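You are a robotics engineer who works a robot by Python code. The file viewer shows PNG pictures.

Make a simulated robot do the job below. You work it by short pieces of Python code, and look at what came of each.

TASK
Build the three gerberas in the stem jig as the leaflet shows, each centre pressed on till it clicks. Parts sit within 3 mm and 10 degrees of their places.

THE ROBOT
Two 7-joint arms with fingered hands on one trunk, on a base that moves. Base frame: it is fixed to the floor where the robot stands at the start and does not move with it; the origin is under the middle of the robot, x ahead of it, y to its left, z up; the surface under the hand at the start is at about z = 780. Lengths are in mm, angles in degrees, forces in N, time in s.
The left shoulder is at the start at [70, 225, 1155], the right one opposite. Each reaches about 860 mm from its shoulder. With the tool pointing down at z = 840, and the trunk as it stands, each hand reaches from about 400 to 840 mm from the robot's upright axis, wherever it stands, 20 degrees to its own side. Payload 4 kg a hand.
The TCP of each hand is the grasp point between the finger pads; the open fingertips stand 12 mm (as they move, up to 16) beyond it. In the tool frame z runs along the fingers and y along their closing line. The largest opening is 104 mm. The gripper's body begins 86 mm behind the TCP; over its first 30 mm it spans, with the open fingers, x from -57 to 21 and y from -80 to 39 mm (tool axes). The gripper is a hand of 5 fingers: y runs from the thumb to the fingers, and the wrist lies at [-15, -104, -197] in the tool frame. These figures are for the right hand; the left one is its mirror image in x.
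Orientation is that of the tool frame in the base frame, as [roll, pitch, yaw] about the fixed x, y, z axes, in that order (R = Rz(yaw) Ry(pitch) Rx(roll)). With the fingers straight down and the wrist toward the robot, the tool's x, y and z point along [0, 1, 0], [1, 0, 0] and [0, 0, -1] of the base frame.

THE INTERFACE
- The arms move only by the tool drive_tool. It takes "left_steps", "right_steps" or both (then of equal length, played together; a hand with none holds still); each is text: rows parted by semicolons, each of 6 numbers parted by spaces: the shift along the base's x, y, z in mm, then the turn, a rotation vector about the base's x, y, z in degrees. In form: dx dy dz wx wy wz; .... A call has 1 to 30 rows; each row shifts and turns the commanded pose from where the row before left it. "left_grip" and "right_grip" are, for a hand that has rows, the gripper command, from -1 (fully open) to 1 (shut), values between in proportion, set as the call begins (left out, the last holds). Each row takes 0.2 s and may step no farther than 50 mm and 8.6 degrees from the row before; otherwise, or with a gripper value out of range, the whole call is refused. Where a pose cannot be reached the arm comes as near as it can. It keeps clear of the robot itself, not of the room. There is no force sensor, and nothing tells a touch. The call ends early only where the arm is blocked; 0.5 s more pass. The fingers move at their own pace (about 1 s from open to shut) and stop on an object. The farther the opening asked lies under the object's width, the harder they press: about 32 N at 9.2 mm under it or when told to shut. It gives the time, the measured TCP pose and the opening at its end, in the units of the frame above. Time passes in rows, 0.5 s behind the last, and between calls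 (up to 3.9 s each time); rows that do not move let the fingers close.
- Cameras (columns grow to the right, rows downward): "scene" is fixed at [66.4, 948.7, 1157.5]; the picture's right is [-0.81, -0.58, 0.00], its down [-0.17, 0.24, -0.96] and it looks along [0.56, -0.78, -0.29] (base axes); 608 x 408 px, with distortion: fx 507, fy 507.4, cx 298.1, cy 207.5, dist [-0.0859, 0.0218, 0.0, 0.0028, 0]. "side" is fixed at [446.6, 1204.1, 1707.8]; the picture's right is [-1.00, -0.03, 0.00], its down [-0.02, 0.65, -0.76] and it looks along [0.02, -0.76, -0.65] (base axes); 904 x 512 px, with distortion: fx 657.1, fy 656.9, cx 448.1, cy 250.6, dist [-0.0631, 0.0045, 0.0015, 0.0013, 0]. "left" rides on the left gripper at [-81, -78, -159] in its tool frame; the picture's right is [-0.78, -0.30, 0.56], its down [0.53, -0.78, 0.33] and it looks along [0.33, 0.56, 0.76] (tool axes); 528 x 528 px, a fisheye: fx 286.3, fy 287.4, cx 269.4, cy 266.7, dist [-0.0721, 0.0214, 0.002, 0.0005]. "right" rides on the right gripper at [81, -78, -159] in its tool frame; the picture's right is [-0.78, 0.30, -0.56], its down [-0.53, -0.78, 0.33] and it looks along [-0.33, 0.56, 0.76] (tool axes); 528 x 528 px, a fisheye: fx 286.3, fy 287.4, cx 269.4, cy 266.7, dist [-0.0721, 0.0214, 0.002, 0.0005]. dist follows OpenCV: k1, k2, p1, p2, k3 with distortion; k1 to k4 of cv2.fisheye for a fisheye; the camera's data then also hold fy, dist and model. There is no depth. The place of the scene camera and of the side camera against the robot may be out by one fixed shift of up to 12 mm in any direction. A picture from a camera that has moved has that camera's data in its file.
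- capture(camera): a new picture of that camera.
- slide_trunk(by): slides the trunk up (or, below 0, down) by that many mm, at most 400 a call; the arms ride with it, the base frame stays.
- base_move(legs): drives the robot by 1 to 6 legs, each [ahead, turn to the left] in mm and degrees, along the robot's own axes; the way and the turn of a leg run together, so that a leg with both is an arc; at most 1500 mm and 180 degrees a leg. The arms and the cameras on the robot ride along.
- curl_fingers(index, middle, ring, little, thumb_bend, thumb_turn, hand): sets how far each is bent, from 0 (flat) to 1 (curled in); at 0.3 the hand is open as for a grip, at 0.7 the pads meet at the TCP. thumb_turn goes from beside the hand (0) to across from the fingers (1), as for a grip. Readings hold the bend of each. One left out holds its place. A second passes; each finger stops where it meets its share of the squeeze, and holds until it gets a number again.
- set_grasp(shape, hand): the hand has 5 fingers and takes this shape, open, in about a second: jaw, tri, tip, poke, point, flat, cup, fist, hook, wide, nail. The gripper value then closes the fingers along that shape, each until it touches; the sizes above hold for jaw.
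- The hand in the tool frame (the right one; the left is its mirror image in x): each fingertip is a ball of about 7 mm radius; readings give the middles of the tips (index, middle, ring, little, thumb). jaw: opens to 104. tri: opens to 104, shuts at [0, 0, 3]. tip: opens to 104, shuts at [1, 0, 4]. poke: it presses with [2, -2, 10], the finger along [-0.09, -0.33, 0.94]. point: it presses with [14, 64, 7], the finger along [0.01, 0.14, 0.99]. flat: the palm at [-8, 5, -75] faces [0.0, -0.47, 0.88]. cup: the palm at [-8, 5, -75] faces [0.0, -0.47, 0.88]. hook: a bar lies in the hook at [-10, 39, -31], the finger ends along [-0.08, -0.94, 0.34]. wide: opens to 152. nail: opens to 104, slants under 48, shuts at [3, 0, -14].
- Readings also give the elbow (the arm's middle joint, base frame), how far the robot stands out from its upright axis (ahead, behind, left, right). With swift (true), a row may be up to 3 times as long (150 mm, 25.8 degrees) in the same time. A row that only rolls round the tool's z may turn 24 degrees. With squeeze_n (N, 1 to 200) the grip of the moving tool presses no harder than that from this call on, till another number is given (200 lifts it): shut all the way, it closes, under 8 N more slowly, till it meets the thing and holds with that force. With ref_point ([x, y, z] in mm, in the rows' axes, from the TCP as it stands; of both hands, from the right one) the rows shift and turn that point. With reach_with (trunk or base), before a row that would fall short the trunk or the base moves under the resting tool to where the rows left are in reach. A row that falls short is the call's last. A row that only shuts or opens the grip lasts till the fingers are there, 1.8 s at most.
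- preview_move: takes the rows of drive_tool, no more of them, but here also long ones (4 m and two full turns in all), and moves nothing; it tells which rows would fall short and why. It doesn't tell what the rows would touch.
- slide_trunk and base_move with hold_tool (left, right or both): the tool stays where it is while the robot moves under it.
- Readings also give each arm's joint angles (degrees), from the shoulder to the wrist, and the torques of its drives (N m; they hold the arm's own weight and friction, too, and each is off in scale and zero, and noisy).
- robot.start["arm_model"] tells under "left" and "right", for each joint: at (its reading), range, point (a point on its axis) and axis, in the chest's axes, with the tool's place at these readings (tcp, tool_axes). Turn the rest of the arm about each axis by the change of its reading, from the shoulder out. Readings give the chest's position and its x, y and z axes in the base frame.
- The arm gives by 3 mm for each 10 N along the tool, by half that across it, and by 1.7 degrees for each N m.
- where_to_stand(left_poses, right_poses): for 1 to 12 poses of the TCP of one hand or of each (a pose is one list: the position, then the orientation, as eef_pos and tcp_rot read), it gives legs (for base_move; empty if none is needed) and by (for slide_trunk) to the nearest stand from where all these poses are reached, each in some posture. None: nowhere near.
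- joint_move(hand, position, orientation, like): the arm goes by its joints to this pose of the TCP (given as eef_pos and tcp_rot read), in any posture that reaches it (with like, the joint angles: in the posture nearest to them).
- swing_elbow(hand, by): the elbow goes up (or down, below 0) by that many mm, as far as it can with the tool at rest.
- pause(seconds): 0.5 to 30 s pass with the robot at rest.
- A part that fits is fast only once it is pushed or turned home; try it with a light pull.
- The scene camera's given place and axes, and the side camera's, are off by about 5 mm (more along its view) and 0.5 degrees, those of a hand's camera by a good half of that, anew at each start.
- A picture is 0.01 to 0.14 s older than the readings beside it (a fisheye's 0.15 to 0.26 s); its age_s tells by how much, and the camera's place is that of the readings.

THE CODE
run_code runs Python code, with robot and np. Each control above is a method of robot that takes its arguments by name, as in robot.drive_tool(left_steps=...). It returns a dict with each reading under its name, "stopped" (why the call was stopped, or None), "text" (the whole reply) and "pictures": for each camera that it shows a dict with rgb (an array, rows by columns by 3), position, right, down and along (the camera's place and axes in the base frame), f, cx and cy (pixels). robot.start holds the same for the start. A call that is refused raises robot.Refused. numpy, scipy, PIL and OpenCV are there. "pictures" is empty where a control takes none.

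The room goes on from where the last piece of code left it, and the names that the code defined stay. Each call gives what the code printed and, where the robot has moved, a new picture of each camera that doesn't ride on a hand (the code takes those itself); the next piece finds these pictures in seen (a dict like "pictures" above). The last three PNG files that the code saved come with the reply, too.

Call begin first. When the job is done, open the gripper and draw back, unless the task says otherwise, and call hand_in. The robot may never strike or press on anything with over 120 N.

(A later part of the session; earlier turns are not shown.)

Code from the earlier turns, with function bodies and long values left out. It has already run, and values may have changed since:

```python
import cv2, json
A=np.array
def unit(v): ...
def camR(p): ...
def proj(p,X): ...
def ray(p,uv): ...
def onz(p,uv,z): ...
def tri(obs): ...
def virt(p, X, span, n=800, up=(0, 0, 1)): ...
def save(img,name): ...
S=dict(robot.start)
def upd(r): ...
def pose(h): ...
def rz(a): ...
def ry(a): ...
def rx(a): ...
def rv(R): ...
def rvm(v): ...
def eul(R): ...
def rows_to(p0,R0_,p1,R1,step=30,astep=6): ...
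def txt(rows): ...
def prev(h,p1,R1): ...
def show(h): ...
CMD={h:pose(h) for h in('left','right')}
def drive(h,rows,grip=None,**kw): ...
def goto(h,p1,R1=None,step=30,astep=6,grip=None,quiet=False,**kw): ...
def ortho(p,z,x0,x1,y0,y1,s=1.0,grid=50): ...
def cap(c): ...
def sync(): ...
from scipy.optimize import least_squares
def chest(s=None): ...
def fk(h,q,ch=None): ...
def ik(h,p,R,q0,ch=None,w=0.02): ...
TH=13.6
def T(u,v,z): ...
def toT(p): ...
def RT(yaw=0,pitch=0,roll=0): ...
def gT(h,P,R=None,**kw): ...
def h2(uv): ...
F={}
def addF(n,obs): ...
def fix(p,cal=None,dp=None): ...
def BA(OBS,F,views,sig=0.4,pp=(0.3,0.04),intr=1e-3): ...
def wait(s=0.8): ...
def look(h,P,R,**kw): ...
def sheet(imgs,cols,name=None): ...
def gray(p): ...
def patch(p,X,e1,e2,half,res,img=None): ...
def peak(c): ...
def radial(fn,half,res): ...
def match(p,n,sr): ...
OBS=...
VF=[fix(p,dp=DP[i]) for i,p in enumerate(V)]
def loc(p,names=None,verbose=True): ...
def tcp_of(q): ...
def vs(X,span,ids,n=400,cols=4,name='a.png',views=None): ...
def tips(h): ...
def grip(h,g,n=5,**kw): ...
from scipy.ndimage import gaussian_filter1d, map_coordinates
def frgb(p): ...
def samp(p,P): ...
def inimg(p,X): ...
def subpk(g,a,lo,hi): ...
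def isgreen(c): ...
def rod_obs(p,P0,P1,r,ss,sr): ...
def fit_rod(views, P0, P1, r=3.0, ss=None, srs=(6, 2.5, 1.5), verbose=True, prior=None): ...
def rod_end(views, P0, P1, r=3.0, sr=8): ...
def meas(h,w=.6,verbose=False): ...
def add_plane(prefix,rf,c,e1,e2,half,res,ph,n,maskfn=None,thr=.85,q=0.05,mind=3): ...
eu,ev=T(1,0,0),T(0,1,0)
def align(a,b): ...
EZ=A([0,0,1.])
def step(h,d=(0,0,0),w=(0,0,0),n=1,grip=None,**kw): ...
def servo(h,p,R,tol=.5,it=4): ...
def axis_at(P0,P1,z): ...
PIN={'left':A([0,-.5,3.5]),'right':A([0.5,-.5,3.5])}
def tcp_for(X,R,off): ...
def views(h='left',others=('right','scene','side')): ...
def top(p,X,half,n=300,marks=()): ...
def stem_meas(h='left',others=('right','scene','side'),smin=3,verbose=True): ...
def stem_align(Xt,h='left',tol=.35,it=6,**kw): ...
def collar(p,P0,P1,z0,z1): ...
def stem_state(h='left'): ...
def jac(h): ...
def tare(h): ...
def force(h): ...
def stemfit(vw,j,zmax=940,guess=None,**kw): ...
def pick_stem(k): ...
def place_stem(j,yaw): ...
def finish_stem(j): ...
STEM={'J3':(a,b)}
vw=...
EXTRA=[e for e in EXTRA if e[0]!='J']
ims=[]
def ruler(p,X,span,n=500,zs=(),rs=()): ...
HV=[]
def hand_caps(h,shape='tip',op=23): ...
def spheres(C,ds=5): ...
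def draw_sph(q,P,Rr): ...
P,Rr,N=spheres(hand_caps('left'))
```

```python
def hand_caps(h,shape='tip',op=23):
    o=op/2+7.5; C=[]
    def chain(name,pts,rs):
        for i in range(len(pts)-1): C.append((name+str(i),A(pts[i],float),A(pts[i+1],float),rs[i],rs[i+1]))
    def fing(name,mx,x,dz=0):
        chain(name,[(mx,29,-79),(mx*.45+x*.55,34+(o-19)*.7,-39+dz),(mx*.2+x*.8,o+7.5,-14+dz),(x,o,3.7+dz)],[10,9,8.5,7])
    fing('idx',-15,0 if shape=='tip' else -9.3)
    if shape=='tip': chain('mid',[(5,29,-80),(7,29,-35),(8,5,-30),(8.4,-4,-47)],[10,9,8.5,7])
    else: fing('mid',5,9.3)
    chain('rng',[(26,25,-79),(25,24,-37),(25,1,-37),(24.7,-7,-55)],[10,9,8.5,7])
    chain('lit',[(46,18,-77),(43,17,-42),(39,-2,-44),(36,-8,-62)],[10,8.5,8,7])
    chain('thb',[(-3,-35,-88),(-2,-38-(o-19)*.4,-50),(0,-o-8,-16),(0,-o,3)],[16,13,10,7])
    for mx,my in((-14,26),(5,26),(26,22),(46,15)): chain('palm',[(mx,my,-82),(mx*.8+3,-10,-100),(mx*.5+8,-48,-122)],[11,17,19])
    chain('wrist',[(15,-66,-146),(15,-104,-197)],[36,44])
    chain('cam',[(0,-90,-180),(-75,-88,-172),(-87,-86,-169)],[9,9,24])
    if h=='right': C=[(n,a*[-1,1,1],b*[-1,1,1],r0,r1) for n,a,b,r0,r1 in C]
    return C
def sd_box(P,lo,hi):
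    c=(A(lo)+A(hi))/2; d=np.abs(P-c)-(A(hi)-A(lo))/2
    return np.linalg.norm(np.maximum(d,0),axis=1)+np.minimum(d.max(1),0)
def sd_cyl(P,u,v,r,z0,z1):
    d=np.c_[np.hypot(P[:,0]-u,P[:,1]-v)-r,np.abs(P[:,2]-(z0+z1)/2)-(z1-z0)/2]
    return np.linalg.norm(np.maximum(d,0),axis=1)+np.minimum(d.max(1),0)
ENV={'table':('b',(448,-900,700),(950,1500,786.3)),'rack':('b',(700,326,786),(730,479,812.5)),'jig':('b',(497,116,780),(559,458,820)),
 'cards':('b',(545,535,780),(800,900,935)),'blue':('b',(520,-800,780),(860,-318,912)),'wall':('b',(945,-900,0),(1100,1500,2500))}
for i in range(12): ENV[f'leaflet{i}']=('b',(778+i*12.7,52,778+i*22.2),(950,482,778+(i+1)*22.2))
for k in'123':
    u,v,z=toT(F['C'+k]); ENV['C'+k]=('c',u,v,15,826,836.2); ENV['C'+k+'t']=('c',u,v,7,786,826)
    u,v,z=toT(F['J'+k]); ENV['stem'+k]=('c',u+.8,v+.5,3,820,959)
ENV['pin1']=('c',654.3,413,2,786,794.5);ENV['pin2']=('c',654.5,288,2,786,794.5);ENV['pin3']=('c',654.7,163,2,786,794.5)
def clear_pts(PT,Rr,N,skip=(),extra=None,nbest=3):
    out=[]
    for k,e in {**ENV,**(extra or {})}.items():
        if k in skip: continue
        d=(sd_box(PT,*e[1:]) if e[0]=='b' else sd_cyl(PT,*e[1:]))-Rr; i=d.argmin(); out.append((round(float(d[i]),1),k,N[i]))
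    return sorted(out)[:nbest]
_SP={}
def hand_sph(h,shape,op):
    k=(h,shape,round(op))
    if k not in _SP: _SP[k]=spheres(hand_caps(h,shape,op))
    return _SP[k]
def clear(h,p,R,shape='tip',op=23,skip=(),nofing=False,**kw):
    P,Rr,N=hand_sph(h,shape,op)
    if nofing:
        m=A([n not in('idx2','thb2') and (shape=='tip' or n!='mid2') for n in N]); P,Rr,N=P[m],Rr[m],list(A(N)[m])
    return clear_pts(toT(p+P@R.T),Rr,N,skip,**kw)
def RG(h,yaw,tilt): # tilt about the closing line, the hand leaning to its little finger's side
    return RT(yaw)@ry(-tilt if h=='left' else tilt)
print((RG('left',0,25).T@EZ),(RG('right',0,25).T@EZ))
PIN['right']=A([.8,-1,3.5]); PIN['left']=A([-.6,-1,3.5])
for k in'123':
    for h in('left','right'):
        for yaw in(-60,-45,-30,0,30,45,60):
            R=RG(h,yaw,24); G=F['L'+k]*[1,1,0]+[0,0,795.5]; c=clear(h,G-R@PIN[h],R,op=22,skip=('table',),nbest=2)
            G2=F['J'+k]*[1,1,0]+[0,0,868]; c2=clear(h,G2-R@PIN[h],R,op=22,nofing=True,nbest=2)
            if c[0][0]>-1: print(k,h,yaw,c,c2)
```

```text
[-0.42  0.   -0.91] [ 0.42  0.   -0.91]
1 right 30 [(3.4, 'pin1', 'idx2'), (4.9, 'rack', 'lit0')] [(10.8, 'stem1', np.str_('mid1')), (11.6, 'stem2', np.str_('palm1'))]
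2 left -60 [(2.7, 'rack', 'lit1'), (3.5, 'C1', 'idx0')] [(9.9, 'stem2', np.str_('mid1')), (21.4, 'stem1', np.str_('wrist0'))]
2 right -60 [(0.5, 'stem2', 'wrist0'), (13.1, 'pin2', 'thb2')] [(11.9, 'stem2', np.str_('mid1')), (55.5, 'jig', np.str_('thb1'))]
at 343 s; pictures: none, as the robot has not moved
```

```python
for k in'123':
    res=[]
    for h in('left','right'):
        for tilt in(13,16,20):
          for yaw in range(-75,76,5):
            R=RG(h,yaw,tilt); G=F['L'+k]*[1,1,0]+[0,0,795.5]; c=clear(h,G-R@PIN[h],R,op=22,skip=('table',),nbest=3)
            G2=F['J'+k]*[1,1,0]+[0,0,868]; c2=clear(h,G2-R@PIN[h],R,op=22,nofing=True,nbest=1)
            if abs(yaw)<=60: res.append((min(c[0][0],c2[0][0]),h,tilt,yaw,c,c2[0][:2]))
    for h in('left','right'):
        for r in sorted([x for x in res if x[1]==h],reverse=True)[:5]: print(k,r)
```

```text
1 (1.6, 'left', 20, 15, [(1.6, 'pin1', 'idx2'), (9.6, 'stem1', 'wrist0'), (21.8, 'rack', 'idx1')], (6.4, 'stem1'))
1 (1.0, 'left', 20, 10, [(1.0, 'pin1', 'idx2'), (19.4, 'stem1', 'wrist0'), (20.8, 'rack', 'idx1')], (6.3, 'stem1'))
1 (0.4, 'left', 20, 5, [(0.4, 'pin1', 'idx2'), (17.0, 'cards', 'wrist0'), (20.1, 'rack', 'idx1')], (6.3, 'stem1'))
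1 (0.4, 'left', 16, 10, [(1.0, 'pin1', 'idx2'), (9.2, 'stem1', 'wrist0'), (20.6, 'rack', 'idx1')], (0.4, 'stem1'))
1 (0.4, 'left', 16, 5, [(0.4, 'pin1', 'idx2'), (18.6, 'stem1', 'wrist0'), (20.0, 'rack', 'idx1')], (0.4, 'stem1'))
1 (4.3, 'right', 20, 35, [(4.3, 'pin1', 'idx2'), (5.6, 'rack', 'lit0'), (25.3, 'stem1', 'cam1')], (6.8, 'stem1'))
1 (3.9, 'right', 20, 40, [(3.9, 'rack', 'lit0'), (5.2, 'pin1', 'idx2'), (31.2, 'stem1', 'cam1')], (6.7, 'stem1'))
1 (3.4, 'right', 20, 30, [(3.4, 'pin1', 'idx2'), (8.0, 'rack', 'lit0'), (20.1, 'stem1', 'cam1')], (6.9, 'stem1'))
1 (2.8, 'right', 20, 45, [(2.8, 'rack', 'lit0'), (6.1, 'pin1', 'idx2'), (37.6, 'stem1', 'cam1')], (6.6, 'stem1'))
1 (2.6, 'right', 20, 25, [(2.6, 'pin1', 'idx2'), (10.9, 'rack', 'lit0'), (13.4, 'stem2', 'wrist0')], (7.0, 'stem1'))
2 (4.5, 'left', 20, -50, [(4.5, 'rack', 'lit1'), (5.4, 'C1', 'idx0'), (12.0, 'pin2', 'thb2')], (6.0, 'stem2'))
2 (4.4, 'left', 20, -55, [(4.4, 'C1', 'idx0'), (5.6, 'rack', 'lit1'), (13.2, 'pin2', 'thb2')], (6.0, 'stem2'))
2 (3.9, 'left', 20, -60, [(3.9, 'C1', 'idx0'), (6.6, 'rack', 'lit1'), (14.4, 'pin2', 'thb2')], (6.0, 'stem2'))
2 (3.2, 'left', 20, -45, [(3.2, 'rack', 'lit0'), (7.0, 'C1', 'idx0'), (10.8, 'pin2', 'thb2')], (6.0, 'stem2'))
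2 (2.3, 'left', 20, -15, [(2.3, 'rack', 'lit0'), (2.8, 'pin2', 'thb2'), (20.7, 'stem1', 'wrist0')], (6.1, 'stem2'))
2 (8.0, 'right', 20, -60, [(10.4, 'stem2', 'wrist0'), (11.8, 'C1', 'idx0'), (13.1, 'pin2', 'thb2')], (8.0, 'stem2'))
2 (1.9, 'right', 16, -50, [(3.4, 'stem2', 'wrist0'), (6.4, 'C1', 'idx0'), (10.7, 'pin2', 'thb2')], (1.9, 'stem2'))
2 (1.9, 'right', 16, -55, [(8.0, 'C1', 'idx0'), (12.0, 'pin2', 'thb2'), (12.4, 'stem2', 'wrist0')], (1.9, 'stem2'))
2 (1.9, 'right', 16, -60, [(10.1, 'C1', 'idx0'), (13.1, 'pin2', 'thb2'), (19.9, 'C1t', 'idx1')], (1.9, 'stem2'))
2 (1.3, 'right', 16, -15, [(1.3, 'pin2', 'thb2'), (2.1, 'stem2', 'wrist0'), (3.6, 'C1', 'mid0')], (1.6, 'stem2'))
3 (1.5, 'left', 20, 60, [(1.5, 'stem3', 'wrist0'), (6.2, 'pin3', 'thb2'), (16.1, 'C2', 'idx1')], (7.1, 'stem3'))
3 (1.2, 'left', 16, 60, [(6.3, 'pin3', 'thb2'), (12.6, 'stem3', 'wrist0'), (14.0, 'C2', 'idx1')], (1.2, 'stem3'))
3 (1.1, 'left', 16, 55, [(3.3, 'stem3', 'wrist0'), (5.4, 'pin3', 'thb2'), (11.1, 'C2', 'idx0')], (1.1, 'stem3'))
3 (-2.4, 'left', 16, 10, [(-2.4, 'C2', 'idx0'), (-0.7, 'pin3', 'thb2'), (7.9, 'C2t', 'mid0')], (0.4, 'stem3'))
3 (-2.4, 'left', 16, 5, [(-2.4, 'C2', 'mid0'), (-0.9, 'pin3', 'thb2'), (6.4, 'C2t', 'mid0')], (0.4, 'stem3'))
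3 (1.9, 'right', 16, -55, [(3.1, 'stem3', 'wrist0'), (4.5, 'pin3', 'thb2'), (11.0, 'C3', 'idx0')], (1.9, 'stem3'))
3 (1.9, 'right', 16, -60, [(5.4, 'pin3', 'thb2'), (12.4, 'stem3', 'wrist0'), (13.7, 'C3', 'idx0')], (1.9, 'stem3'))
3 (1.3, 'right', 20, -60, [(1.3, 'stem3', 'wrist0'), (5.4, 'pin3', 'thb2'), (16.2, 'C3', 'idx0')], (8.0, 'stem3'))
3 (-0.3, 'right', 20, -20, [(-0.3, 'pin3', 'thb2'), (1.0, 'C3', 'idx0'), (1.6, 'stem3', 'wrist0')], (7.6, 'stem3'))
3 (-0.7, 'right', 20, -15, [(-0.7, 'pin3', 'thb2'), (1.4, 'C3', 'idx0'), (11.3, 'C3t', 'mid0')], (7.6, 'stem3'))
at 343 s; pictures: none, as the robot has not moved
```

```python
# blade tips by triangulation from rectified top views
def tipfind(p,X,sgn):
    a=np.arange(36,54,.25); b=np.arange(-9,9,.25); P=X+sgn*a[:,None,None]*ev+b[None,:,None]*eu
    c=samp(p,P); g=cv2.GaussianBlur(c[...,1]-c[...,0],(0,0),1.5); thr=(np.percentile(g,95)+np.percentile(g,10))/2
    m=g>thr; i=np.where(m.any(1))[0].max(); j=np.where(m[max(0,i-6)])[0].mean()
    return proj(p,X+sgn*a[i]*ev+np.interp(j,np.arange(len(b)),b)*eu)
LYAW={}
for l,ids in(('L1',(4,10,11,23,24,25,14)),('L2',(4,10,11,23,24,14,15)),('L3',(4,8,11,12,23,14,15,18,19))):
    tp=[]
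    for sgn in(1,-1):
        X,e=tri([(VF[i],tipfind(VF[i],F[l]+[0,0,3],sgn)) for i in ids]); tp.append(toT(X-F[l])); print(l,tp[-1],np.abs(e).mean().round(2))
    d=tp[0]-tp[1]; LYAW[l]=-np.degrees(np.arctan2(d[0],d[1]))
print(LYAW)
def blade_pts(l):
    o=[]
    for v in np.arange(8,45.1,1.5):
        w=np.interp(v,[7,12,18,26,35,45],[2,6,10.5,12.7,9,0])
        for u in np.linspace(-w,w,9):
            for s in(1,-1): o.append((u,s*v,789+(v-7)*.34))
    return toT(F[l]*[1,1,0])+A(o)@rz(LYAW[l]).T
from scipy.spatial import cKDTree
BL={l:cKDTree(blade_pts(l)) for l in LYAW}
def arm_clear(h,p,R,zc=None,q0=None,**kw):
    c,C=chest(); c=c.copy()
    if zc: c[2]=zc
    q0=A([85,45,-100,105,60,-60,50.]) if q0 is None else q0
    q,e=ik(h,p,R,q0,(c,C)); pts=fk(h,q,(c,C))[2]
    P,Rr,N=spheres([('fore',pts[5],pts[3],42,55)],10)
    return q,e,toT(pts[3]),clear_pts(toT(P),Rr,N,nbest=1,**kw)[0]
def search(l,tilts,pitches,yaws,zg=796,op=20,top=6):
    res=[]
    for h in('left','right'):
        P,Rr,N=hand_sph(h,'tip',op)
        for tilt in tilts:
          for pit in pitches:
            for yaw in yaws:
                R=RT(yaw,pit)@ry(-tilt if h=='left' else tilt); p=F[l]*[1,1,0]+[0,0,zg]-R@PIN[h]
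                c=clear(h,p,R,op=op,skip=('table',),nbest=2); b=(BL[l].query(toT(p+P@R.T))[0]-Rr).min()
                res.append((round(min(c[0][0],b+2),1),h,tilt,pit,yaw,c,round(b,1),p,R))
    res.sort(key=lambda r:-r[0]); n=0
    for r in res[:150]:
        q,e,el,fc=arm_clear(r[1],r[7],r[8],1200)
        if e<1 and fc[0]>5: print(l,r[:7],q.round(),fc); n+=1
        if n>=top: break
search('L3',(-25,-15,0,10,20),(-10,0,10),range(-150,151,10),top=10)
search('L2',(18,20,23),(-8,0,8),range(-150,151,5))
search('L1',(18,20,23),(0,),range(-150,151,5))
```

```text
L1 [-4.39 44.16  1.05] 0.14
L1 [  4.1  -44.02  -0.5 ] 0.14
L2 [ 1.46 45.18  0.25] 0.11
L2 [ -1.21 -44.36  -0.32] 0.17
L3 [-1.14 44.72 -0.27] 0.14
L3 [  1.36 -44.45   0.4 ] 0.13
{'L1': np.float64(5.499962765376704), 'L2': np.float64(-1.7083007131789476), 'L3': np.float64(1.6059329827029347)}
L3 (3.0, 'left', -25, 0, -150, [(3.0, 'pin3', 'idx2'), (4.5, 'C2', 'thb1')], np.float64(3.5)) [  64.   -2.  -65.   26.  100.  -84. -140.] (44.4, 'stem2', 'fore')
L3 (np.float64(2.8), 'right', -15, 0, 40, [(3.0, 'pin3', 'thb2'), (3.6, 'stem3', 'cam0')], np.float64(0.8)) [  75.   22. -105.   87.   36.  -47.   46.] (16.7, 'stem3', 'fore')
L3 (np.float64(2.6), 'left', -25, 0, -140, [(4.5, 'pin3', 'idx2'), (10.3, 'C2', 'thb1')], np.float64(0.6)) [  61.    6.  -67.   42.  101.  -74. -125.] (20.0, 'stem1', 'fore')
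L3 (2.6, 'left', -25, 10, -150, [(2.6, 'pin3', 'idx2'), (10.0, 'C2', 'thb1')], np.float64(2.5)) [  63.    6.  -73.   46.   97.  -74. -129.] (35.1, 'stem1', 'fore')
L3 (2.6, 'left', -15, 10, -150, [(2.6, 'pin3', 'idx2'), (7.5, 'C2', 'thb1')], np.float64(2.5)) [  67.   -2.  -75.   33.   95.  -81. -126.] (47.4, 'stem2', 'fore')
L3 (np.float64(2.5), 'left', -15, 0, -140, [(4.5, 'pin3', 'idx2'), (5.5, 'C2', 'thb1')], np.float64(0.5)) [  66.   -5.  -68.   23.   98.  -83. -125.] (44.6, 'stem2', 'fore')
L3 (2.4, 'right', -25, 0, 150, [(2.4, 'pin3', 'idx2'), (3.3, 'C3', 'thb1')], np.float64(2.4)) [  63.    8.  -66.   35.  102.  -87. -141.] (101.3, 'leaflet5', 'fore')
L3 (2.2, 'left', -15, 0, -40, [(2.2, 'pin3', 'thb2'), (3.6, 'stem3', 'cam0')], np.float64(0.2)) [  74.   12. -105.   79.   37.  -50.   49.] (16.5, 'stem3', 'fore')
L3 (2.1, 'right', -25, 10, 150, [(2.1, 'pin3', 'idx2'), (10.7, 'C3', 'thb1')], np.float64(1.4)) [  63.   15.  -73.   52.   99.  -77. -133.] (125.9, 'stem3', 'fore')
L3 (2.0, 'right', -15, 10, 150, [(2.0, 'pin3', 'idx2'), (9.8, 'C3', 'thb1')], np.float64(1.4)) [  66.    9.  -76.   44.   97.  -82. -127.] (112.9, 'stem3', 'fore')
L2 (5.1, 'left', 20, -8, -25, [(5.1, 'pin2', 'thb2'), (5.1, 'rack', 'lit0')], np.float64(3.3)) [  68.   40. -100.   83.   69.  -16.   34.] (8.5, 'stem1', 'fore')
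L2 (4.8, 'left', 18, 0, -30, [(4.8, 'rack', 'lit0'), (6.6, 'pin2', 'thb2')], np.float64(3.0)) [ 65.  36. -90.  78.  83. -32.  14.] (27.3, 'stem1', 'fore')
L2 (4.8, 'left', 18, 0, -25, [(4.8, 'rack', 'lit0'), (5.3, 'pin2', 'thb2')], np.float64(4.2)) [ 68.  37. -95.  80.  75. -29.  28.] (21.7, 'stem1', 'fore')
L2 (np.float64(4.0), 'left', 18, -8, -30, [(6.4, 'pin2', 'thb2'), (7.0, 'rack', 'lit0')], np.float64(2.0)) [ 66.  40. -94.  81.  80. -20.  16.] (14.2, 'stem1', 'fore')
L2 (np.float64(4.0), 'left', 20, -8, -30, [(5.1, 'rack', 'lit0'), (6.4, 'pin2', 'thb2')], np.float64(2.0)) [ 62.  40. -89.  80.  85. -22.   9.] (17.2, 'stem1', 'fore')
L2 (3.9, 'left', 18, 0, -20, [(3.9, 'pin2', 'thb2'), (4.8, 'rack', 'lit0')], np.float64(5.4)) [ 69.  38. -97.  83.  65. -29.  43.] (15.2, 'stem1', 'fore')
L1 (3.5, 'right', 18, 0, 35, [(3.5, 'pin1', 'idx2'), (7.9, 'rack', 'lit0')], np.float64(2.5)) [ 66.  -9. -93.  47.  70. -34.  32.] (16.2, 'stem3', 'fore')
L1 (3.5, 'right', 20, 0, 35, [(3.5, 'pin1', 'idx2'), (6.0, 'rack', 'lit0')], np.float64(2.5)) [ 65.  -9. -92.  47.  72. -34.  29.] (12.0, 'stem3', 'fore')
L1 (np.float64(3.2), 'right', 18, 0, 40, [(4.4, 'pin1', 'idx2'), (6.4, 'rack', 'lit0')], np.float64(1.2)) [ 65. -10. -89.  44.  76. -36.  18.] (14.7, 'stem3', 'fore')
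L1 (np.float64(3.2), 'right', 20, 0, 40, [(4.3, 'rack', 'lit0'), (4.4, 'pin1', 'idx2')], np.float64(1.2)) [ 64. -10. -87.  43.  78. -36.  14.] (10.7, 'stem3', 'fore')
L1 (3.2, 'right', 23, 0, 35, [(3.2, 'rack', 'lit0'), (3.5, 'pin1', 'idx2')], np.float64(2.4)) [ 64.  -8. -89.  46.  76. -33.  24.] (5.6, 'stem3', 'fore')
L1 (2.6, 'right', 18, 0, 30, [(2.6, 'pin1', 'idx2'), (10.0, 'rack', 'lit0')], np.float64(3.7)) [ 67.  -9. -95.  50.  62. -35.  45.] (14.4, 'stem2', 'fore')
at 343 s; pictures: none, as the robot has not moved
```

```python
def hstate(h): return ('tip' if S[h+'_shape'] in('tip','poke','nail') else 'tri'),max(S[h+'_opening'],0)
CARRY={'left':None,'right':None}
def path_clear(h,p1,R1,skip=(),nofing=False):
    p0,R0_=CMD[h]; rows=rows_to(p0,R0_,p1,R1,12,4); shp,op=hstate(h); q=A(S[h+'_joint angles'],float); best=(1e9,); bf=(1e9,)
    p,R=p0,R0_; o='left' if h=='right' else 'right'; po,Ro=pose(o); Po,Rro,_=hand_sph(o,*hstate(o)); pts=fk(o,A(S[o+'_joint angles']))[2]
    P2,R2,_=spheres([('f',pts[5],pts[3],42,55)],10); Po=np.r_[po+Po@Ro.T,P2]; Rro=np.r_[Rro,R2]; bo=1e9
    for i,w in enumerate(rows):
        p=p+w[:3]; R=rvm(w[3:])@R
        best=min(best,clear(h,p,R,shp,op,skip,nofing,nbest=1)[0])
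        if CARRY[h] is not None:
            cP,cR=CARRY[h]; best=min(best,clear_pts(toT(p+cP@R.T),cR,['load']*len(cR),skip,nbest=1)[0])
        if i%3==2 or i==len(rows)-1:
            q,e,el,fc=arm_clear(h,p,R,q0=q); bf=min(bf,fc)
            P,Rr,_=hand_sph(h,shp,op); pts=fk(h,q)[2]; P2,R2,_=spheres([('f',pts[5],pts[3],42,55)],10)
            P=np.r_[p+P@R.T,P2][::2]; Rr=np.r_[Rr,R2][::2]
            bo=min(bo,(np.linalg.norm(P[:,None]-Po[None],axis=2)-Rr[:,None]-Rro[None]).min())
    return best,bf,round(bo),round(e,1)
def go(h,p1,R1=None,margin=8,fm=8,skip=(),nofing=False,**kw):
    R1=CMD[h][1] if R1 is None else R1; c=path_clear(h,p1,R1,skip,nofing)
    if c[0][0]<margin or c[1][0]<fm or c[2]<15 or c[3]>2: raise RuntimeError('clearance %s'%(c,))
    goto(h,p1,R1,quiet=True,**kw); pts=fk(h,A(S[h+'_joint angles']))[2]; P,Rr,N=spheres([('fore',pts[5],pts[3],42,55)],10)
    print(h,toT(pose(h)[0]),'clear',c,'fore now',clear_pts(toT(P),Rr,N,nbest=1)[0][:2],'q',A(S[h+'_joint angles']).round(),'elb',toT(S[h+'_elbow']).round(),'open',S[h+'_opening'])
def gopen(mm): return 1-2*mm/104
grip('left',gopen(21))
Rg=RG('left',-27,19); G=F['L2']*[1,1,0]+[0,0,795.5]; pg=G-Rg@PIN['left']
go('left',T(670,400,1020),Rg)
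go('left',pg+[0,0,120],Rg)
r=upd(robot.swing_elbow(hand='left',by=60)); show('left')
go('left',pg+[0,0,25],Rg)
q,pm,Rm=servo('left',pg+[0,0,25],Rg,tol=.8)
print(path_clear('left',CMD['left'][0]-[0,0,25],CMD['left'][1],skip=('table',)))
vw=views(); _=sheet([virt(p,G+[0,0,15],130,500) for p in vw],2,'a.png')
```

```text
left open 19.7 bend [0.61, 0.93, 0.95, 0.96, 0.62, 1.0] tips [[0.9, 18.5, 4.5], [7.6, -4.6, -48.1], [24.1, -6.9, -55.9], [35.7, -8.1, -62.3], [-0.3, -18.9, 2.7]]
left [ 669.2   400.78 1018.5 ] clear ((89.8, 'stem1', 'thb2'), (216.3, 'cards', 'fore'), 373, np.float64(0.0)) fore now (199.1, 'cards') q [ 75.  58. -78.  90. 108. -44. -11.] elb [ 333.  693. 1185.] open 19.7
left [672.15 297.28 916.2 ] clear ((78.1, 'C1', 'idx2'), (117.0, 'stem1', 'fore'), 263, np.float64(0.0)) fore now (97.9, 'stem1') q [ 68.  44. -85.  88.  91. -30.   2.] elb [ 380.  638. 1142.] open 19.7
left t 349.8 pos [583.9, 447.2, 916.6] rot [168.5, 17.9, 63.6] open 19.7 q [84.9, 42.8, -109.7, 88.2, 108.3, -17.3, -2.3] elb [238.1, 711.2, 1199.0]
left [670.8  295.96 819.4 ] clear ((18.6, 'C1', 'idx1'), (48.8, 'stem1', 'fore'), 265, np.float64(0.0)) fore now (33.0, 'stem1') q [ 67.  38. -99.  77. 112. -16. -19.] elb [ 389.  613. 1122.] open 19.7
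  servo [ 1.6  -0.06  2.09] [ 2.75 10.54  9.35] 30
Traceback (most recent call last):
  File "code48", line 31, in <module>
    q,pm,Rm=servo('left',pg+[0,0,25],Rg,tol=.8)
            ~~~~~^^^^^^^^^^^^^^^^^^^^^^^^^^^^^^
  File "code25", line 14, in servo
    if i<it-1: step(h,e,w)
               ~~~~^^^^^^^
  File "code25", line 7, in step
    return drive(h,[np.r_[A(d,float),A(w,float)]/n]*n,grip,**kw)
  File "code4", line 6, in drive
    r=upd(robot.drive_tool(**a,**kw))
          ~~~~~~~~~~~~~~~~^^^^^^^^^^
Refused: row 1 steps farther than a row can; nothing moved
at 352 s; pictures: scene, side
```

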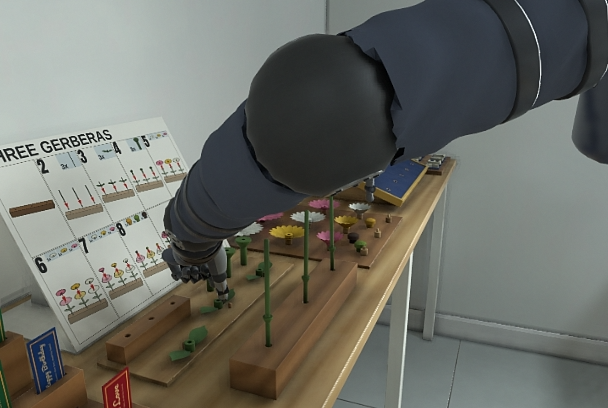

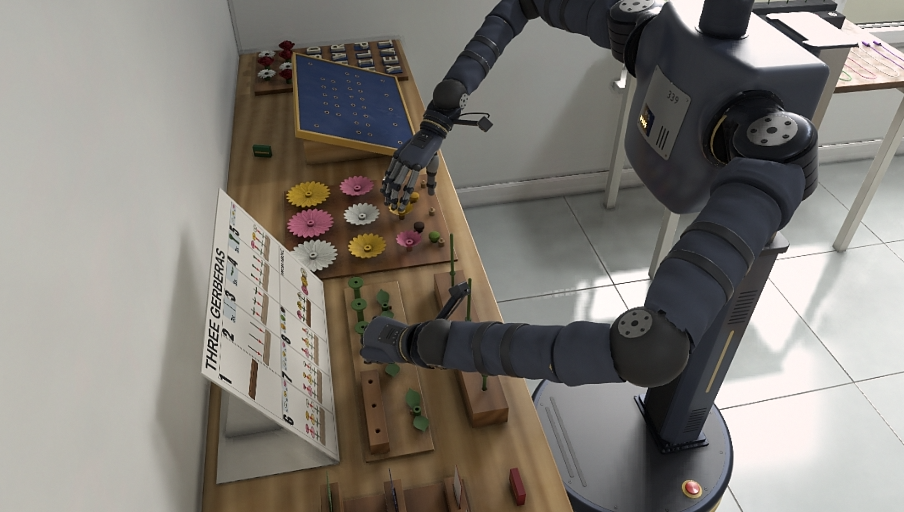

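```python
def goto(h,p1,R1=None,step=30,astep=6,grip=None,quiet=False,**kw):
    p0,R0_=CMD[h]
    if R1 is None: R1=R0_
    rows=rows_to(p0,R0_,p1,R1,step,astep)
    for i in range(0,len(rows),30):
        r=drive(h,rows[i:i+30],grip if i==0 else None,**kw)
        pm,Rm=pose(h)
        if r.get('stopped') or np.linalg.norm(pm-CMD[h][0])>6 or np.linalg.norm(rv(Rm@CMD[h][1].T))>2.5:
            t=r['text']; print('!!',t[:200],'...',t[-400:]); sync(); raise RuntimeError('off target %s'%(toT(pm),))
    if not quiet: print(h,'pos',toT(pm),'err',pm-CMD[h][0],'rerr',rv(Rm@CMD[h][1].T),'open',S[h+'_opening'])
    # keep my record tied to the arm
    CMD[h]=(CMD[h][0]+.5*(pm-CMD[h][0]),Rm)
    return r
sync()
print(clear('left',*pose('left'),op=21,skip=('table',)))
go('left',pose('left')[0]+[0,0,50])
go('left',pg+[0,0,75],Rg)
go('left',pg+[0,0,25],Rg)
q,pm,Rm=servo('left',pg+[0,0,25],Rg,tol=.8)
print(path_clear('left',CMD['left'][0]-[0,0,25],CMD['left'][1],skip=('table',)))
vw=views(); _=sheet([virt(p,G+[0,0,15],130,500) for p in vw],2,'a.png')
```

```text
[(17.6, 'pin2', 'thb2'), (20.2, 'C1', 'idx1'), (27.5, 'rack', 'rng1')]
left [672.01 296.7  870.5 ] clear ((22.6, 'C1', 'idx2'), (49.2, 'stem1', 'fore'), 263, np.float64(0.0)) fore now (63.0, 'stem1') q [  76.   41. -106.   83.  110.  -15.  -10.] elb [ 398.  625. 1168.] open 19.7
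left [672.48 295.25 874.5 ] clear ((39.4, 'C1', 'idx2'), (78.7, 'stem1', 'fore'), 264, np.float64(0.0)) fore now (85.4, 'stem1') q [  91.   34. -125.   84.  101.  -15.   24.] elb [ 432.  591. 1228.] open 19.7
left [672.53 295.03 824.6 ] clear ((18.6, 'C1', 'idx1'), (49.4, 'stem1', 'fore'), 268, np.float64(0.0)) fore now (49.3, 'stem1') q [  83.   32. -122.   77.  101.  -13.   18.] elb [ 432.  582. 1187.] open 19.7
  servo [-0.25  0.49 -1.02] [-0.01 -0.06  0.03] 33
  servo [0.68 0.22 0.36] [-0.02 -0.03  0.03] 33
((2.7, 'rack', 'lit0'), (33.2, 'stem1', 'fore'), 263, np.float64(0.0))
at 357 s; pictures: scene, side, a.png
```

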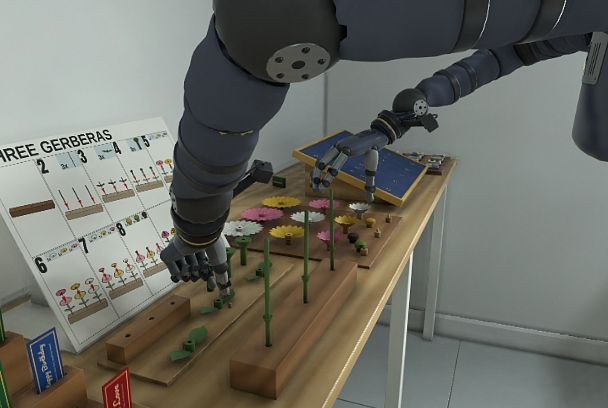

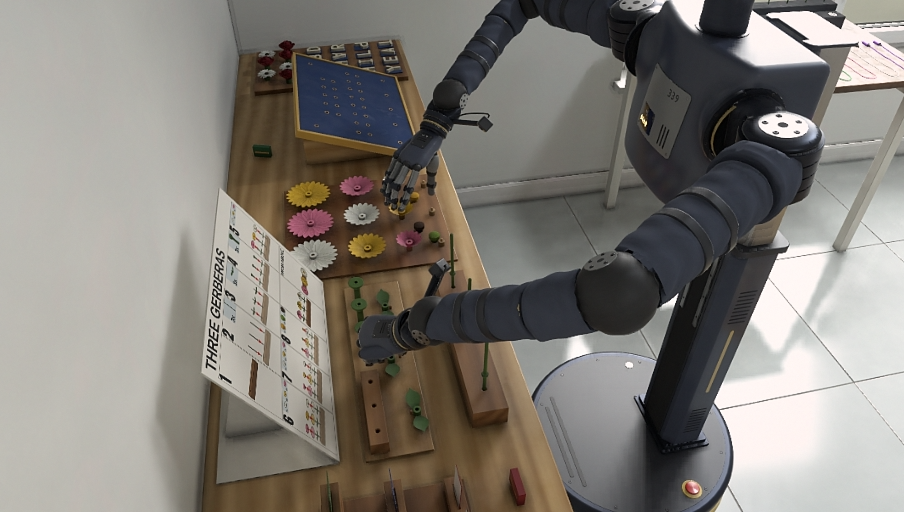

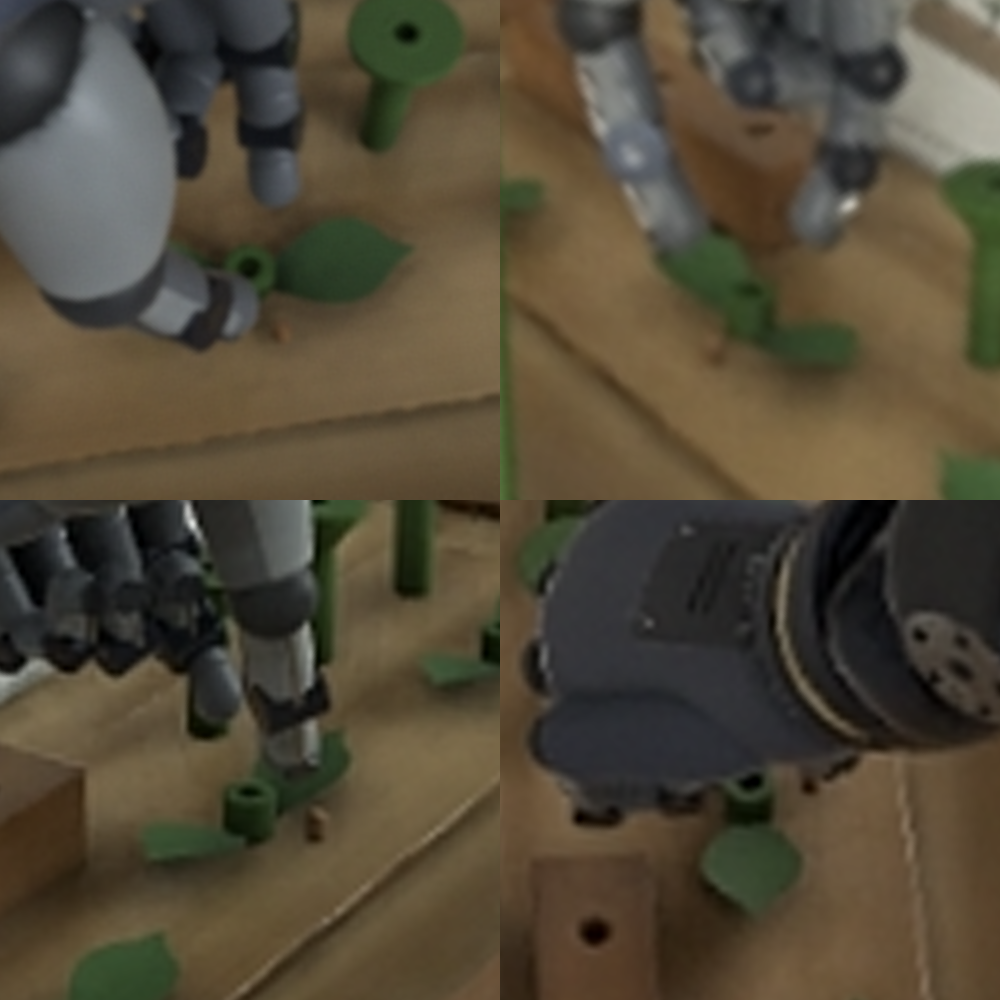

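```python
step('left',(0,0,-17),n=3); servo('left',pg+[0,0,8],Rg,tol=.6,it=3)
tare('left'); step('left',(0,0,-7.7),n=3); print(force('left'))
q,pm,Rm=meas('left'); print(toT(pm-pg))
v0=views()
grip('left',1,n=6,squeeze_n=5)
v1=views()
step('left',(0,0,30),n=5)
v2=views(); pm,Rm=tcp_of(v2[0]); print(S['left_opening'],tips('left')[[0,4]])
_=sheet([virt(p,G+[0,0,dz],70,400) for v,dz in((v0,0),(v1,0),(v2,30)) for p in v[:3]],3,'a.png')
```

```text
servo [ 0.45  0.25 -0.5 ] [-0.04 -0.05  0.02] 29
  servo [ 0.41  0.27 -0.57] [-0.04 -0.04  0.03] 29
  servo [-0.57 -0.09  0.64] [-0.05 -0.06  0.01] 29
[-0.89  1.45  3.42]
[0.8  0.52 0.91]
left open 7.1 bend [0.67, 0.99, 1.0, 1.0, 0.66, 1.0] tips [[-1.5, 8.7, 4.2], [8.1, -4.1, -55.8], [24.8, -6.5, -62.9], [37.5, -6.4, -68.4], [0.7, -13.6, 2.6]]
3.0 [[ -0.5   9.6   5.1]
 [  0.3 -14.3   3.4]]
at 366 s; pictures: scene, side, a.png
```

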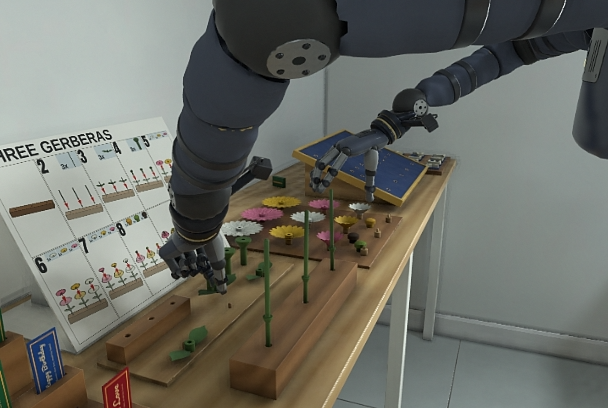

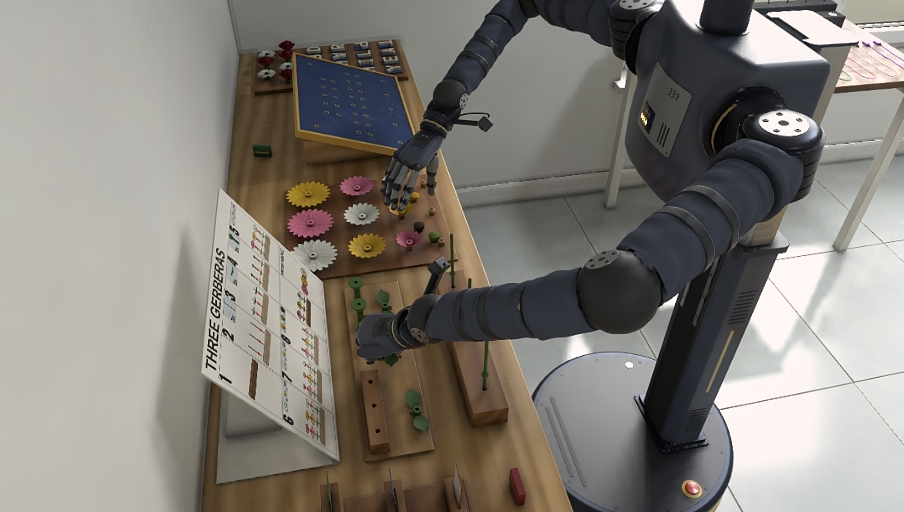

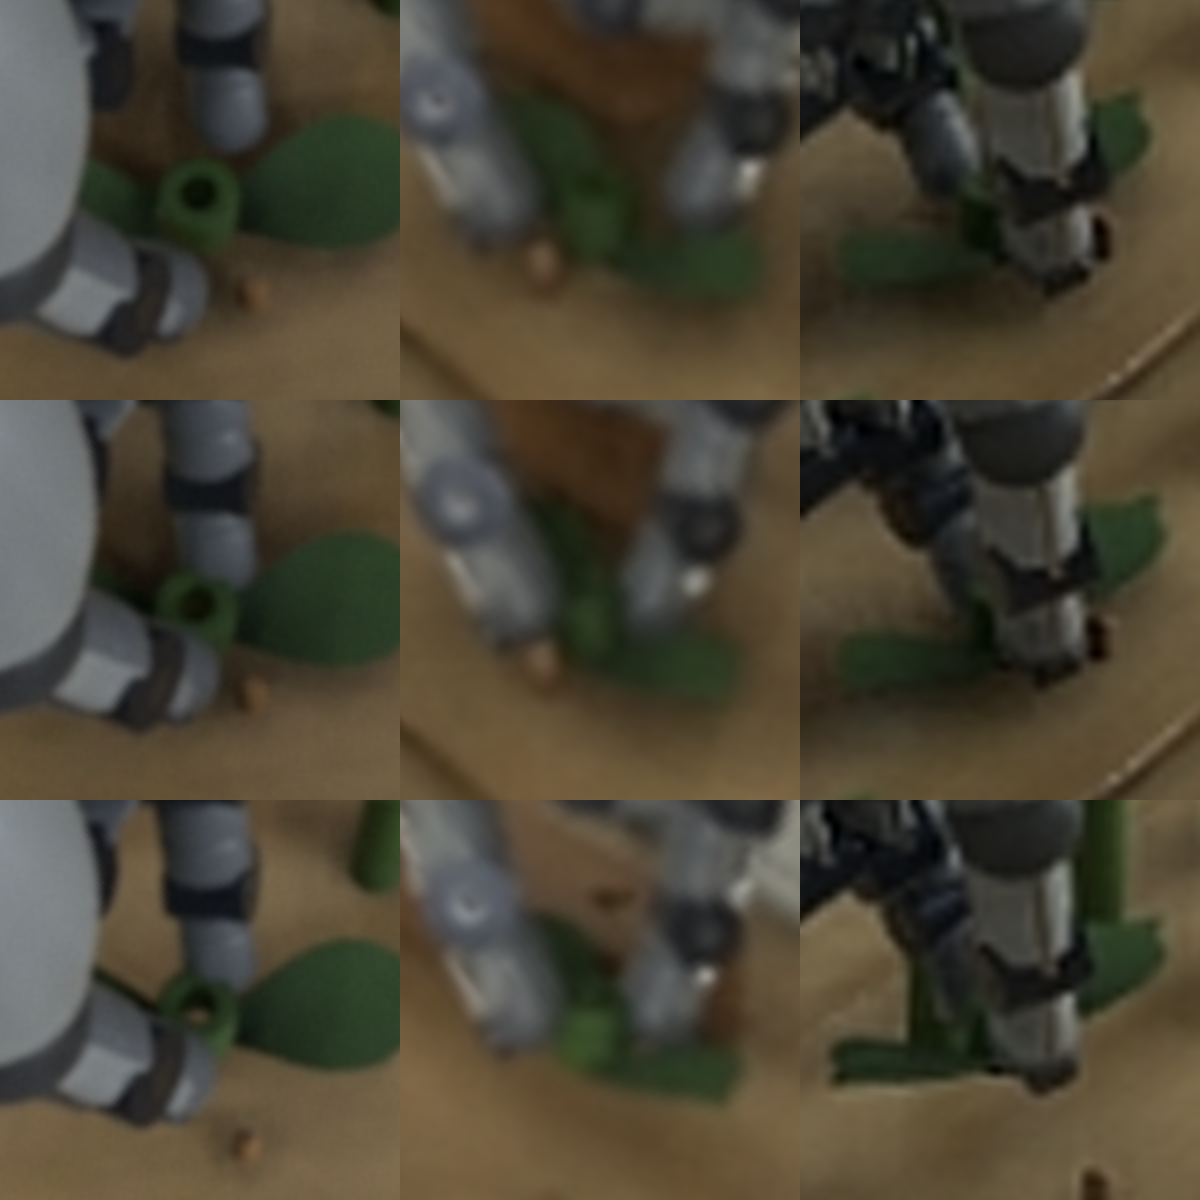

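```python
CH={'green':A([-1,1.,0]),'pink':A([.5,-1,.5]),'yellow':A([0,1.,-1]),'white':A([-.2,0,1.]),'dark':A([-.3,-.5,-.2]),'lum':A([.3,.5,.2])}
def occl(p,X,sph):
    if sph is None or not len(X): return np.zeros(len(X),bool)
    P,Rr=sph; d=X-p['position']; L=np.linalg.norm(d,axis=1); d=d/L[:,None]; c=P-p['position']; t=d@c.T
    d2=(c*c).sum(1)[None]-t*t
    return ((d2<(Rr[None]+1)**2)&(t>25)&(t<L[:,None]-1)).any(1)
def edge_obs(p,X,Tn,Out,chan,sr,sph=None,gmin=3):
    uv=proj(p,X); t2=proj(p,X+.3*Tn)-uv; tl=np.linalg.norm(t2,axis=1); t2=t2/np.maximum(tl,1e-9)[:,None]; n2=np.c_[-t2[:,1],t2[:,0]]
    o=((proj(p,X+.3*Out)-uv)*n2).sum(1); n2=n2*np.sign(o)[:,None]; mmpx=np.linalg.norm(X-p['position'],axis=1)/p['f']
    srp=max(1.3,sr/mmpx.mean()); a=np.arange(-srp-2,srp+2.01,.2)
    m=(uv[:,None,None]+a[None,None,:,None]*n2[:,None,None]+A([-.6,0,.6])[None,:,None,None]*t2[:,None,None]).astype(np.float32)
    key='ch'+chan
    if key not in p: p[key]=(frgb(p)@CH[chan]).astype(np.float32)
    s=cv2.remap(p[key],m[...,0].reshape(-1,len(a)),m[...,1].reshape(-1,len(a)),cv2.INTER_CUBIC).reshape(len(X),3,-1).mean(1)
    g=-gaussian_filter1d(s,2.5,axis=1,order=1)/.2; g[:,np.abs(a)>srp+.2]=-99
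    i=g.argmax(1); k=np.arange(len(X)); i=np.clip(i,1,len(a)-2); g0,g1,g2=g[k,i-1],g[k,i],g[k,i+1]
    off=a[i]+.2*.5*(g0-g2)/np.minimum(g0-2*g1+g2,-1e-6)
    H,W=p['rgb'].shape[:2]
    ok=(g1>gmin)&(g0>-99)&(g2>-99)&(np.abs(o)*mmpx/.3>.12)&(tl*mmpx/.3>.2)&(uv.min(1)>6)&(uv[:,0]<W-6)&(uv[:,1]<H-6)&~occl(p,X,sph)&((X-p['position'])@p['along']>0)
    if p['model']=='fisheye': ok&=np.hypot(uv[:,0]-p['cx'],uv[:,1]-p['cy'])<283
    return ok,uv+off[:,None]*n2,n2,np.minimum(g1/12,1)
def edge_fit(views,model,x0,prior,srs=(4,2,1),sph=None,verbose=True,sig=.25):
    # model(x,p) -> list of (X,Tn,Out,chan,weight)
    x=A(x0,float); x0=x.copy()
    for sr in srs:
        O=[[edge_obs(p,*c[:4],sr,sph) for c in model(x,p)] for p in views]
        def parts(x): return [[((proj(p,c[0][o[0]])-o[1][o[0]])*o[2][o[0]]).sum(1)*o[3][o[0]]*c[4] for c,o in zip(model(x,p),oo)] for p,oo in zip(views,O)]
        def f(x): return np.r_[np.concatenate([np.concatenate(r) for r in parts(x)])/(sig*max(1,sr/1.5)),(x-x0)/prior]
        s=least_squares(f,x,loss='cauchy',f_scale=1.5,max_nfev=15,x_scale=prior); x=s.x
    if verbose: print('  fit',' '.join('%s%s %.2f;'%(p['cam'],[len(c) for c in r],np.median(np.abs(np.concatenate(r))) if sum(map(len,r)) else 0) for p,r in zip(views,parts(x))),'sd',np.sqrt(np.diag(np.linalg.inv(s.jac.T@s.jac)))[:6])
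    return x,O
def circ(r,z,n=24,inward=False):
    th=np.arange(n)*2*np.pi/n; e=np.c_[np.cos(th),np.sin(th),0*th]
    return e*r+[0,0,z],np.c_[-e[:,1],e[:,0],0*th],(-e if inward else e)
from scipy.interpolate import PchipInterpolator as PC
LV=A([10,14,18,22,26,30,34,38,42.])
def leaf_curves(sh):
    w=PC(LV,sh[:9]); z=PC(LV[::2],sh[9:14]); v=np.arange(11,42,1.5); X=[];Tn=[];Out=[]
    for s in(1,-1):
        for e in(1,-1):
            X.append(np.c_[e*w(v),s*v,z(v)]); t=unit(np.c_[e*w(v,1),s+0*v,z(v,1)]); Tn.append(t)
            Out.append(unit(np.c_[e+0*v,-s*w(v,1),-z(v,1)*w(v,1)]))
    return np.concatenate(X),np.concatenate(Tn),np.concatenate(Out)
def xf(c,p,R): return (c[0]@R.T+p,c[1]@R.T,c[2]@R.T)
def sil(p,c,R,r0,z0,r1,z1,n=6):
    # the two outline lines of a cone/cylinder about the part's axis
    d=R[:,2]; nn=unit(np.cross(d,c+d*(z0+z1)/2-p['position'])); t=np.linspace(0,1,n)[:,None]
    X=np.concatenate([c+d*(z0+(z1-z0)*t)+s*nn*(r0+(r1-r0)*t) for s in(1,-1)])
    Tn=np.concatenate([np.tile(unit(d*(z1-z0)+s*nn*(r1-r0)),(n,1)) for s in(1,-1)]); Out=np.concatenate([np.tile(s*nn,(n,1)) for s in(1,-1)])
    return X,Tn,Out
SH0=np.r_[4,7.5,10.5,12.2,12.7,12,9.7,6,2.5,-8,-5,-2,0,2]
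def shape_model(x,p):
    cv_=leaf_curves(x[:14])
    return [xf(cv_,F[l],rz(TH+LYAW[l]+x[14+i]))+('green',1) for i,l in enumerate(('L1','L2','L3'))]
x,O=edge_fit([VF[i] for i in(0,1,4,8,10,11,12,14,15,18,22,23,24,25)],shape_model,np.r_[SH0,0,0,0],np.full(17,5.),srs=(3,1.5,1),verbose=False)
print(x); LSH=x[:14]; LC=leaf_curves(LSH)
def draw(p,curves,X,span,n=400,gain=1.4):
    q=virt(p,X,span,n); im=np.clip(q['rgb']*gain,0,255).astype(np.uint8)
    for c in curves:
        for u,v in proj(q,c[0]): cv2.circle(im,(int(u*16),int(v*16)),16,(255,40,40),-1,cv2.LINE_AA,4)
    return im
_=sheet([draw(VF[i],shape_model(x,None),F['L2'],100) for i in(0,1,11,22,23,24,10,12)],4,'a.png')
```

```text
[ 6.05  8.64 10.77 12.14 12.71 12.06 10.25  6.64  2.63 -7.32 -4.05 -1.55 -0.42 -0.42  0.17 -0.16  0.46]
at 366 s; pictures: a.png
```

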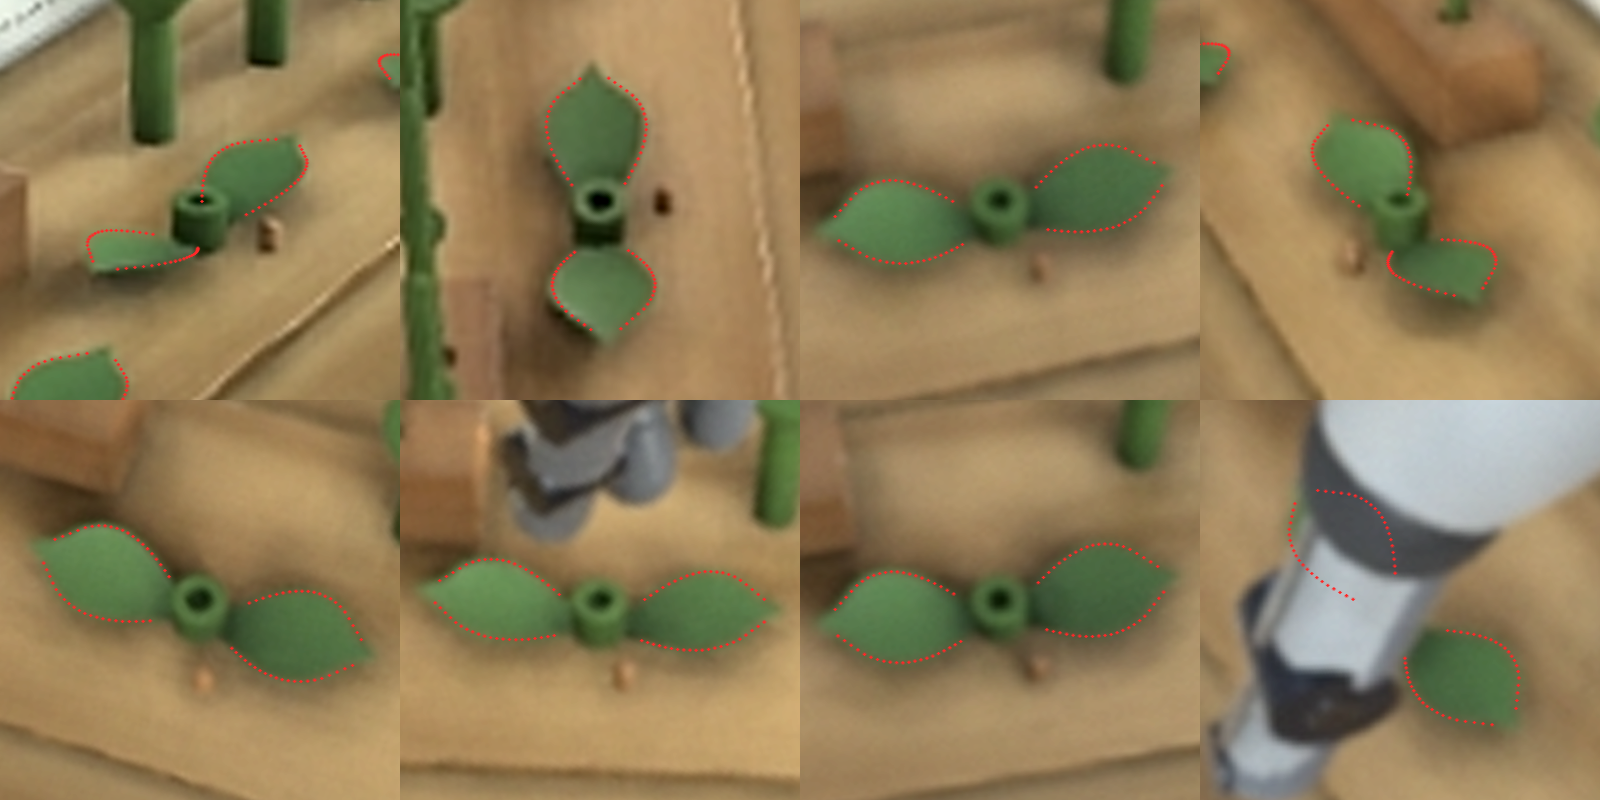

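```python
def blade_pts(l):
    o=[]; w=PC(np.r_[7,LV,45],np.r_[3,LSH[:9],0]); z=PC(np.r_[7,LV[::2],45],np.r_[-8.5,LSH[9:14],-.4])
    for v in np.arange(7,45.1,1.):
        for u in np.linspace(-w(v),w(v),11):
            for s in(1,-1): o.append((u,s*v,z(v)))
    return toT(F[l])+A(o)@rz(LYAW[l]).T
BL={l:cKDTree(blade_pts(l)) for l in LYAW}
def leaf_model(c,R,p):
    return [xf(LC,c,R)+('green',1),xf(circ(3.5,0,20,True),c,R)+('green',1),sil(p,c,R,7,-1.5,7,-10,4)+('green',.7)] if (p['position']-c)@R[:,2]>.35*np.linalg.norm(p['position']-c) else [xf(LC,c,R)+('green',1),sil(p,c,R,7,-1.5,7,-10,4)+('green',.7)]
def hand_world(h,pm,Rm):
    P,Rr,_=hand_sph(h,*hstate(h)); return pm+P@Rm.T,Rr-1.5
HOLD={}
def fit_part(vw,model,c,R,sph,prior=(3,3,3,8,8,8),srs=(4,2,1),verbose=True):
    x,O=edge_fit(vw,lambda x,p:model(c+x[:3],rvm(x[3:])@R,p),np.zeros(6),A(prior,float),srs,sph,verbose)
    return c+x[:3],rvm(x[3:])@R
def held_fit(h,vw,model,**kw):
    pm,Rm=tcp_of([v for v in vw if v['cam']==h][0]); c0,R0_=HOLD[h]
    c,R=fit_part(vw,model,pm+Rm@c0,Rm@R0_,hand_world(h,pm,Rm),**kw)
    HOLD[h]=(Rm.T@(c-pm),Rm.T@R); print('  part',toT(c),'rot',toT(rv(R@rz(-TH))),'in tool',HOLD[h][0])
    return pm,Rm,c,R
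def showfit(vw,model,c,R,span=100,name='a.png',X=None,n=450):
    sheet([draw(p,model(c,R,p),c if X is None else X,span,n) for p in vw],4 if n<=450 else 2,name)
pm,Rm=tcp_of(v1[0]); HOLD['left']=(Rm.T@(F['L2']-pm),Rm.T@rz(TH-7)); EXTRA.remove('L2')
S['left_opening']=9
pm,Rm,c,R=held_fit('left',v2[:3],leaf_model,srs=(5,3,2,1)); showfit(v2,leaf_model,c,R)
```

```text
fit left[45, 5, 0] 0.11; right[51, 0, 5] 0.15; scene[58, 0, 1] 0.09; sd [0.12 0.09 0.11 0.2  0.35 0.23]
  part [669.32 295.12 826.19] rot [ 0.07  1.84 -6.55] in tool [-1.43 -2.59  2.7 ]
at 366 s; pictures: a.png
```

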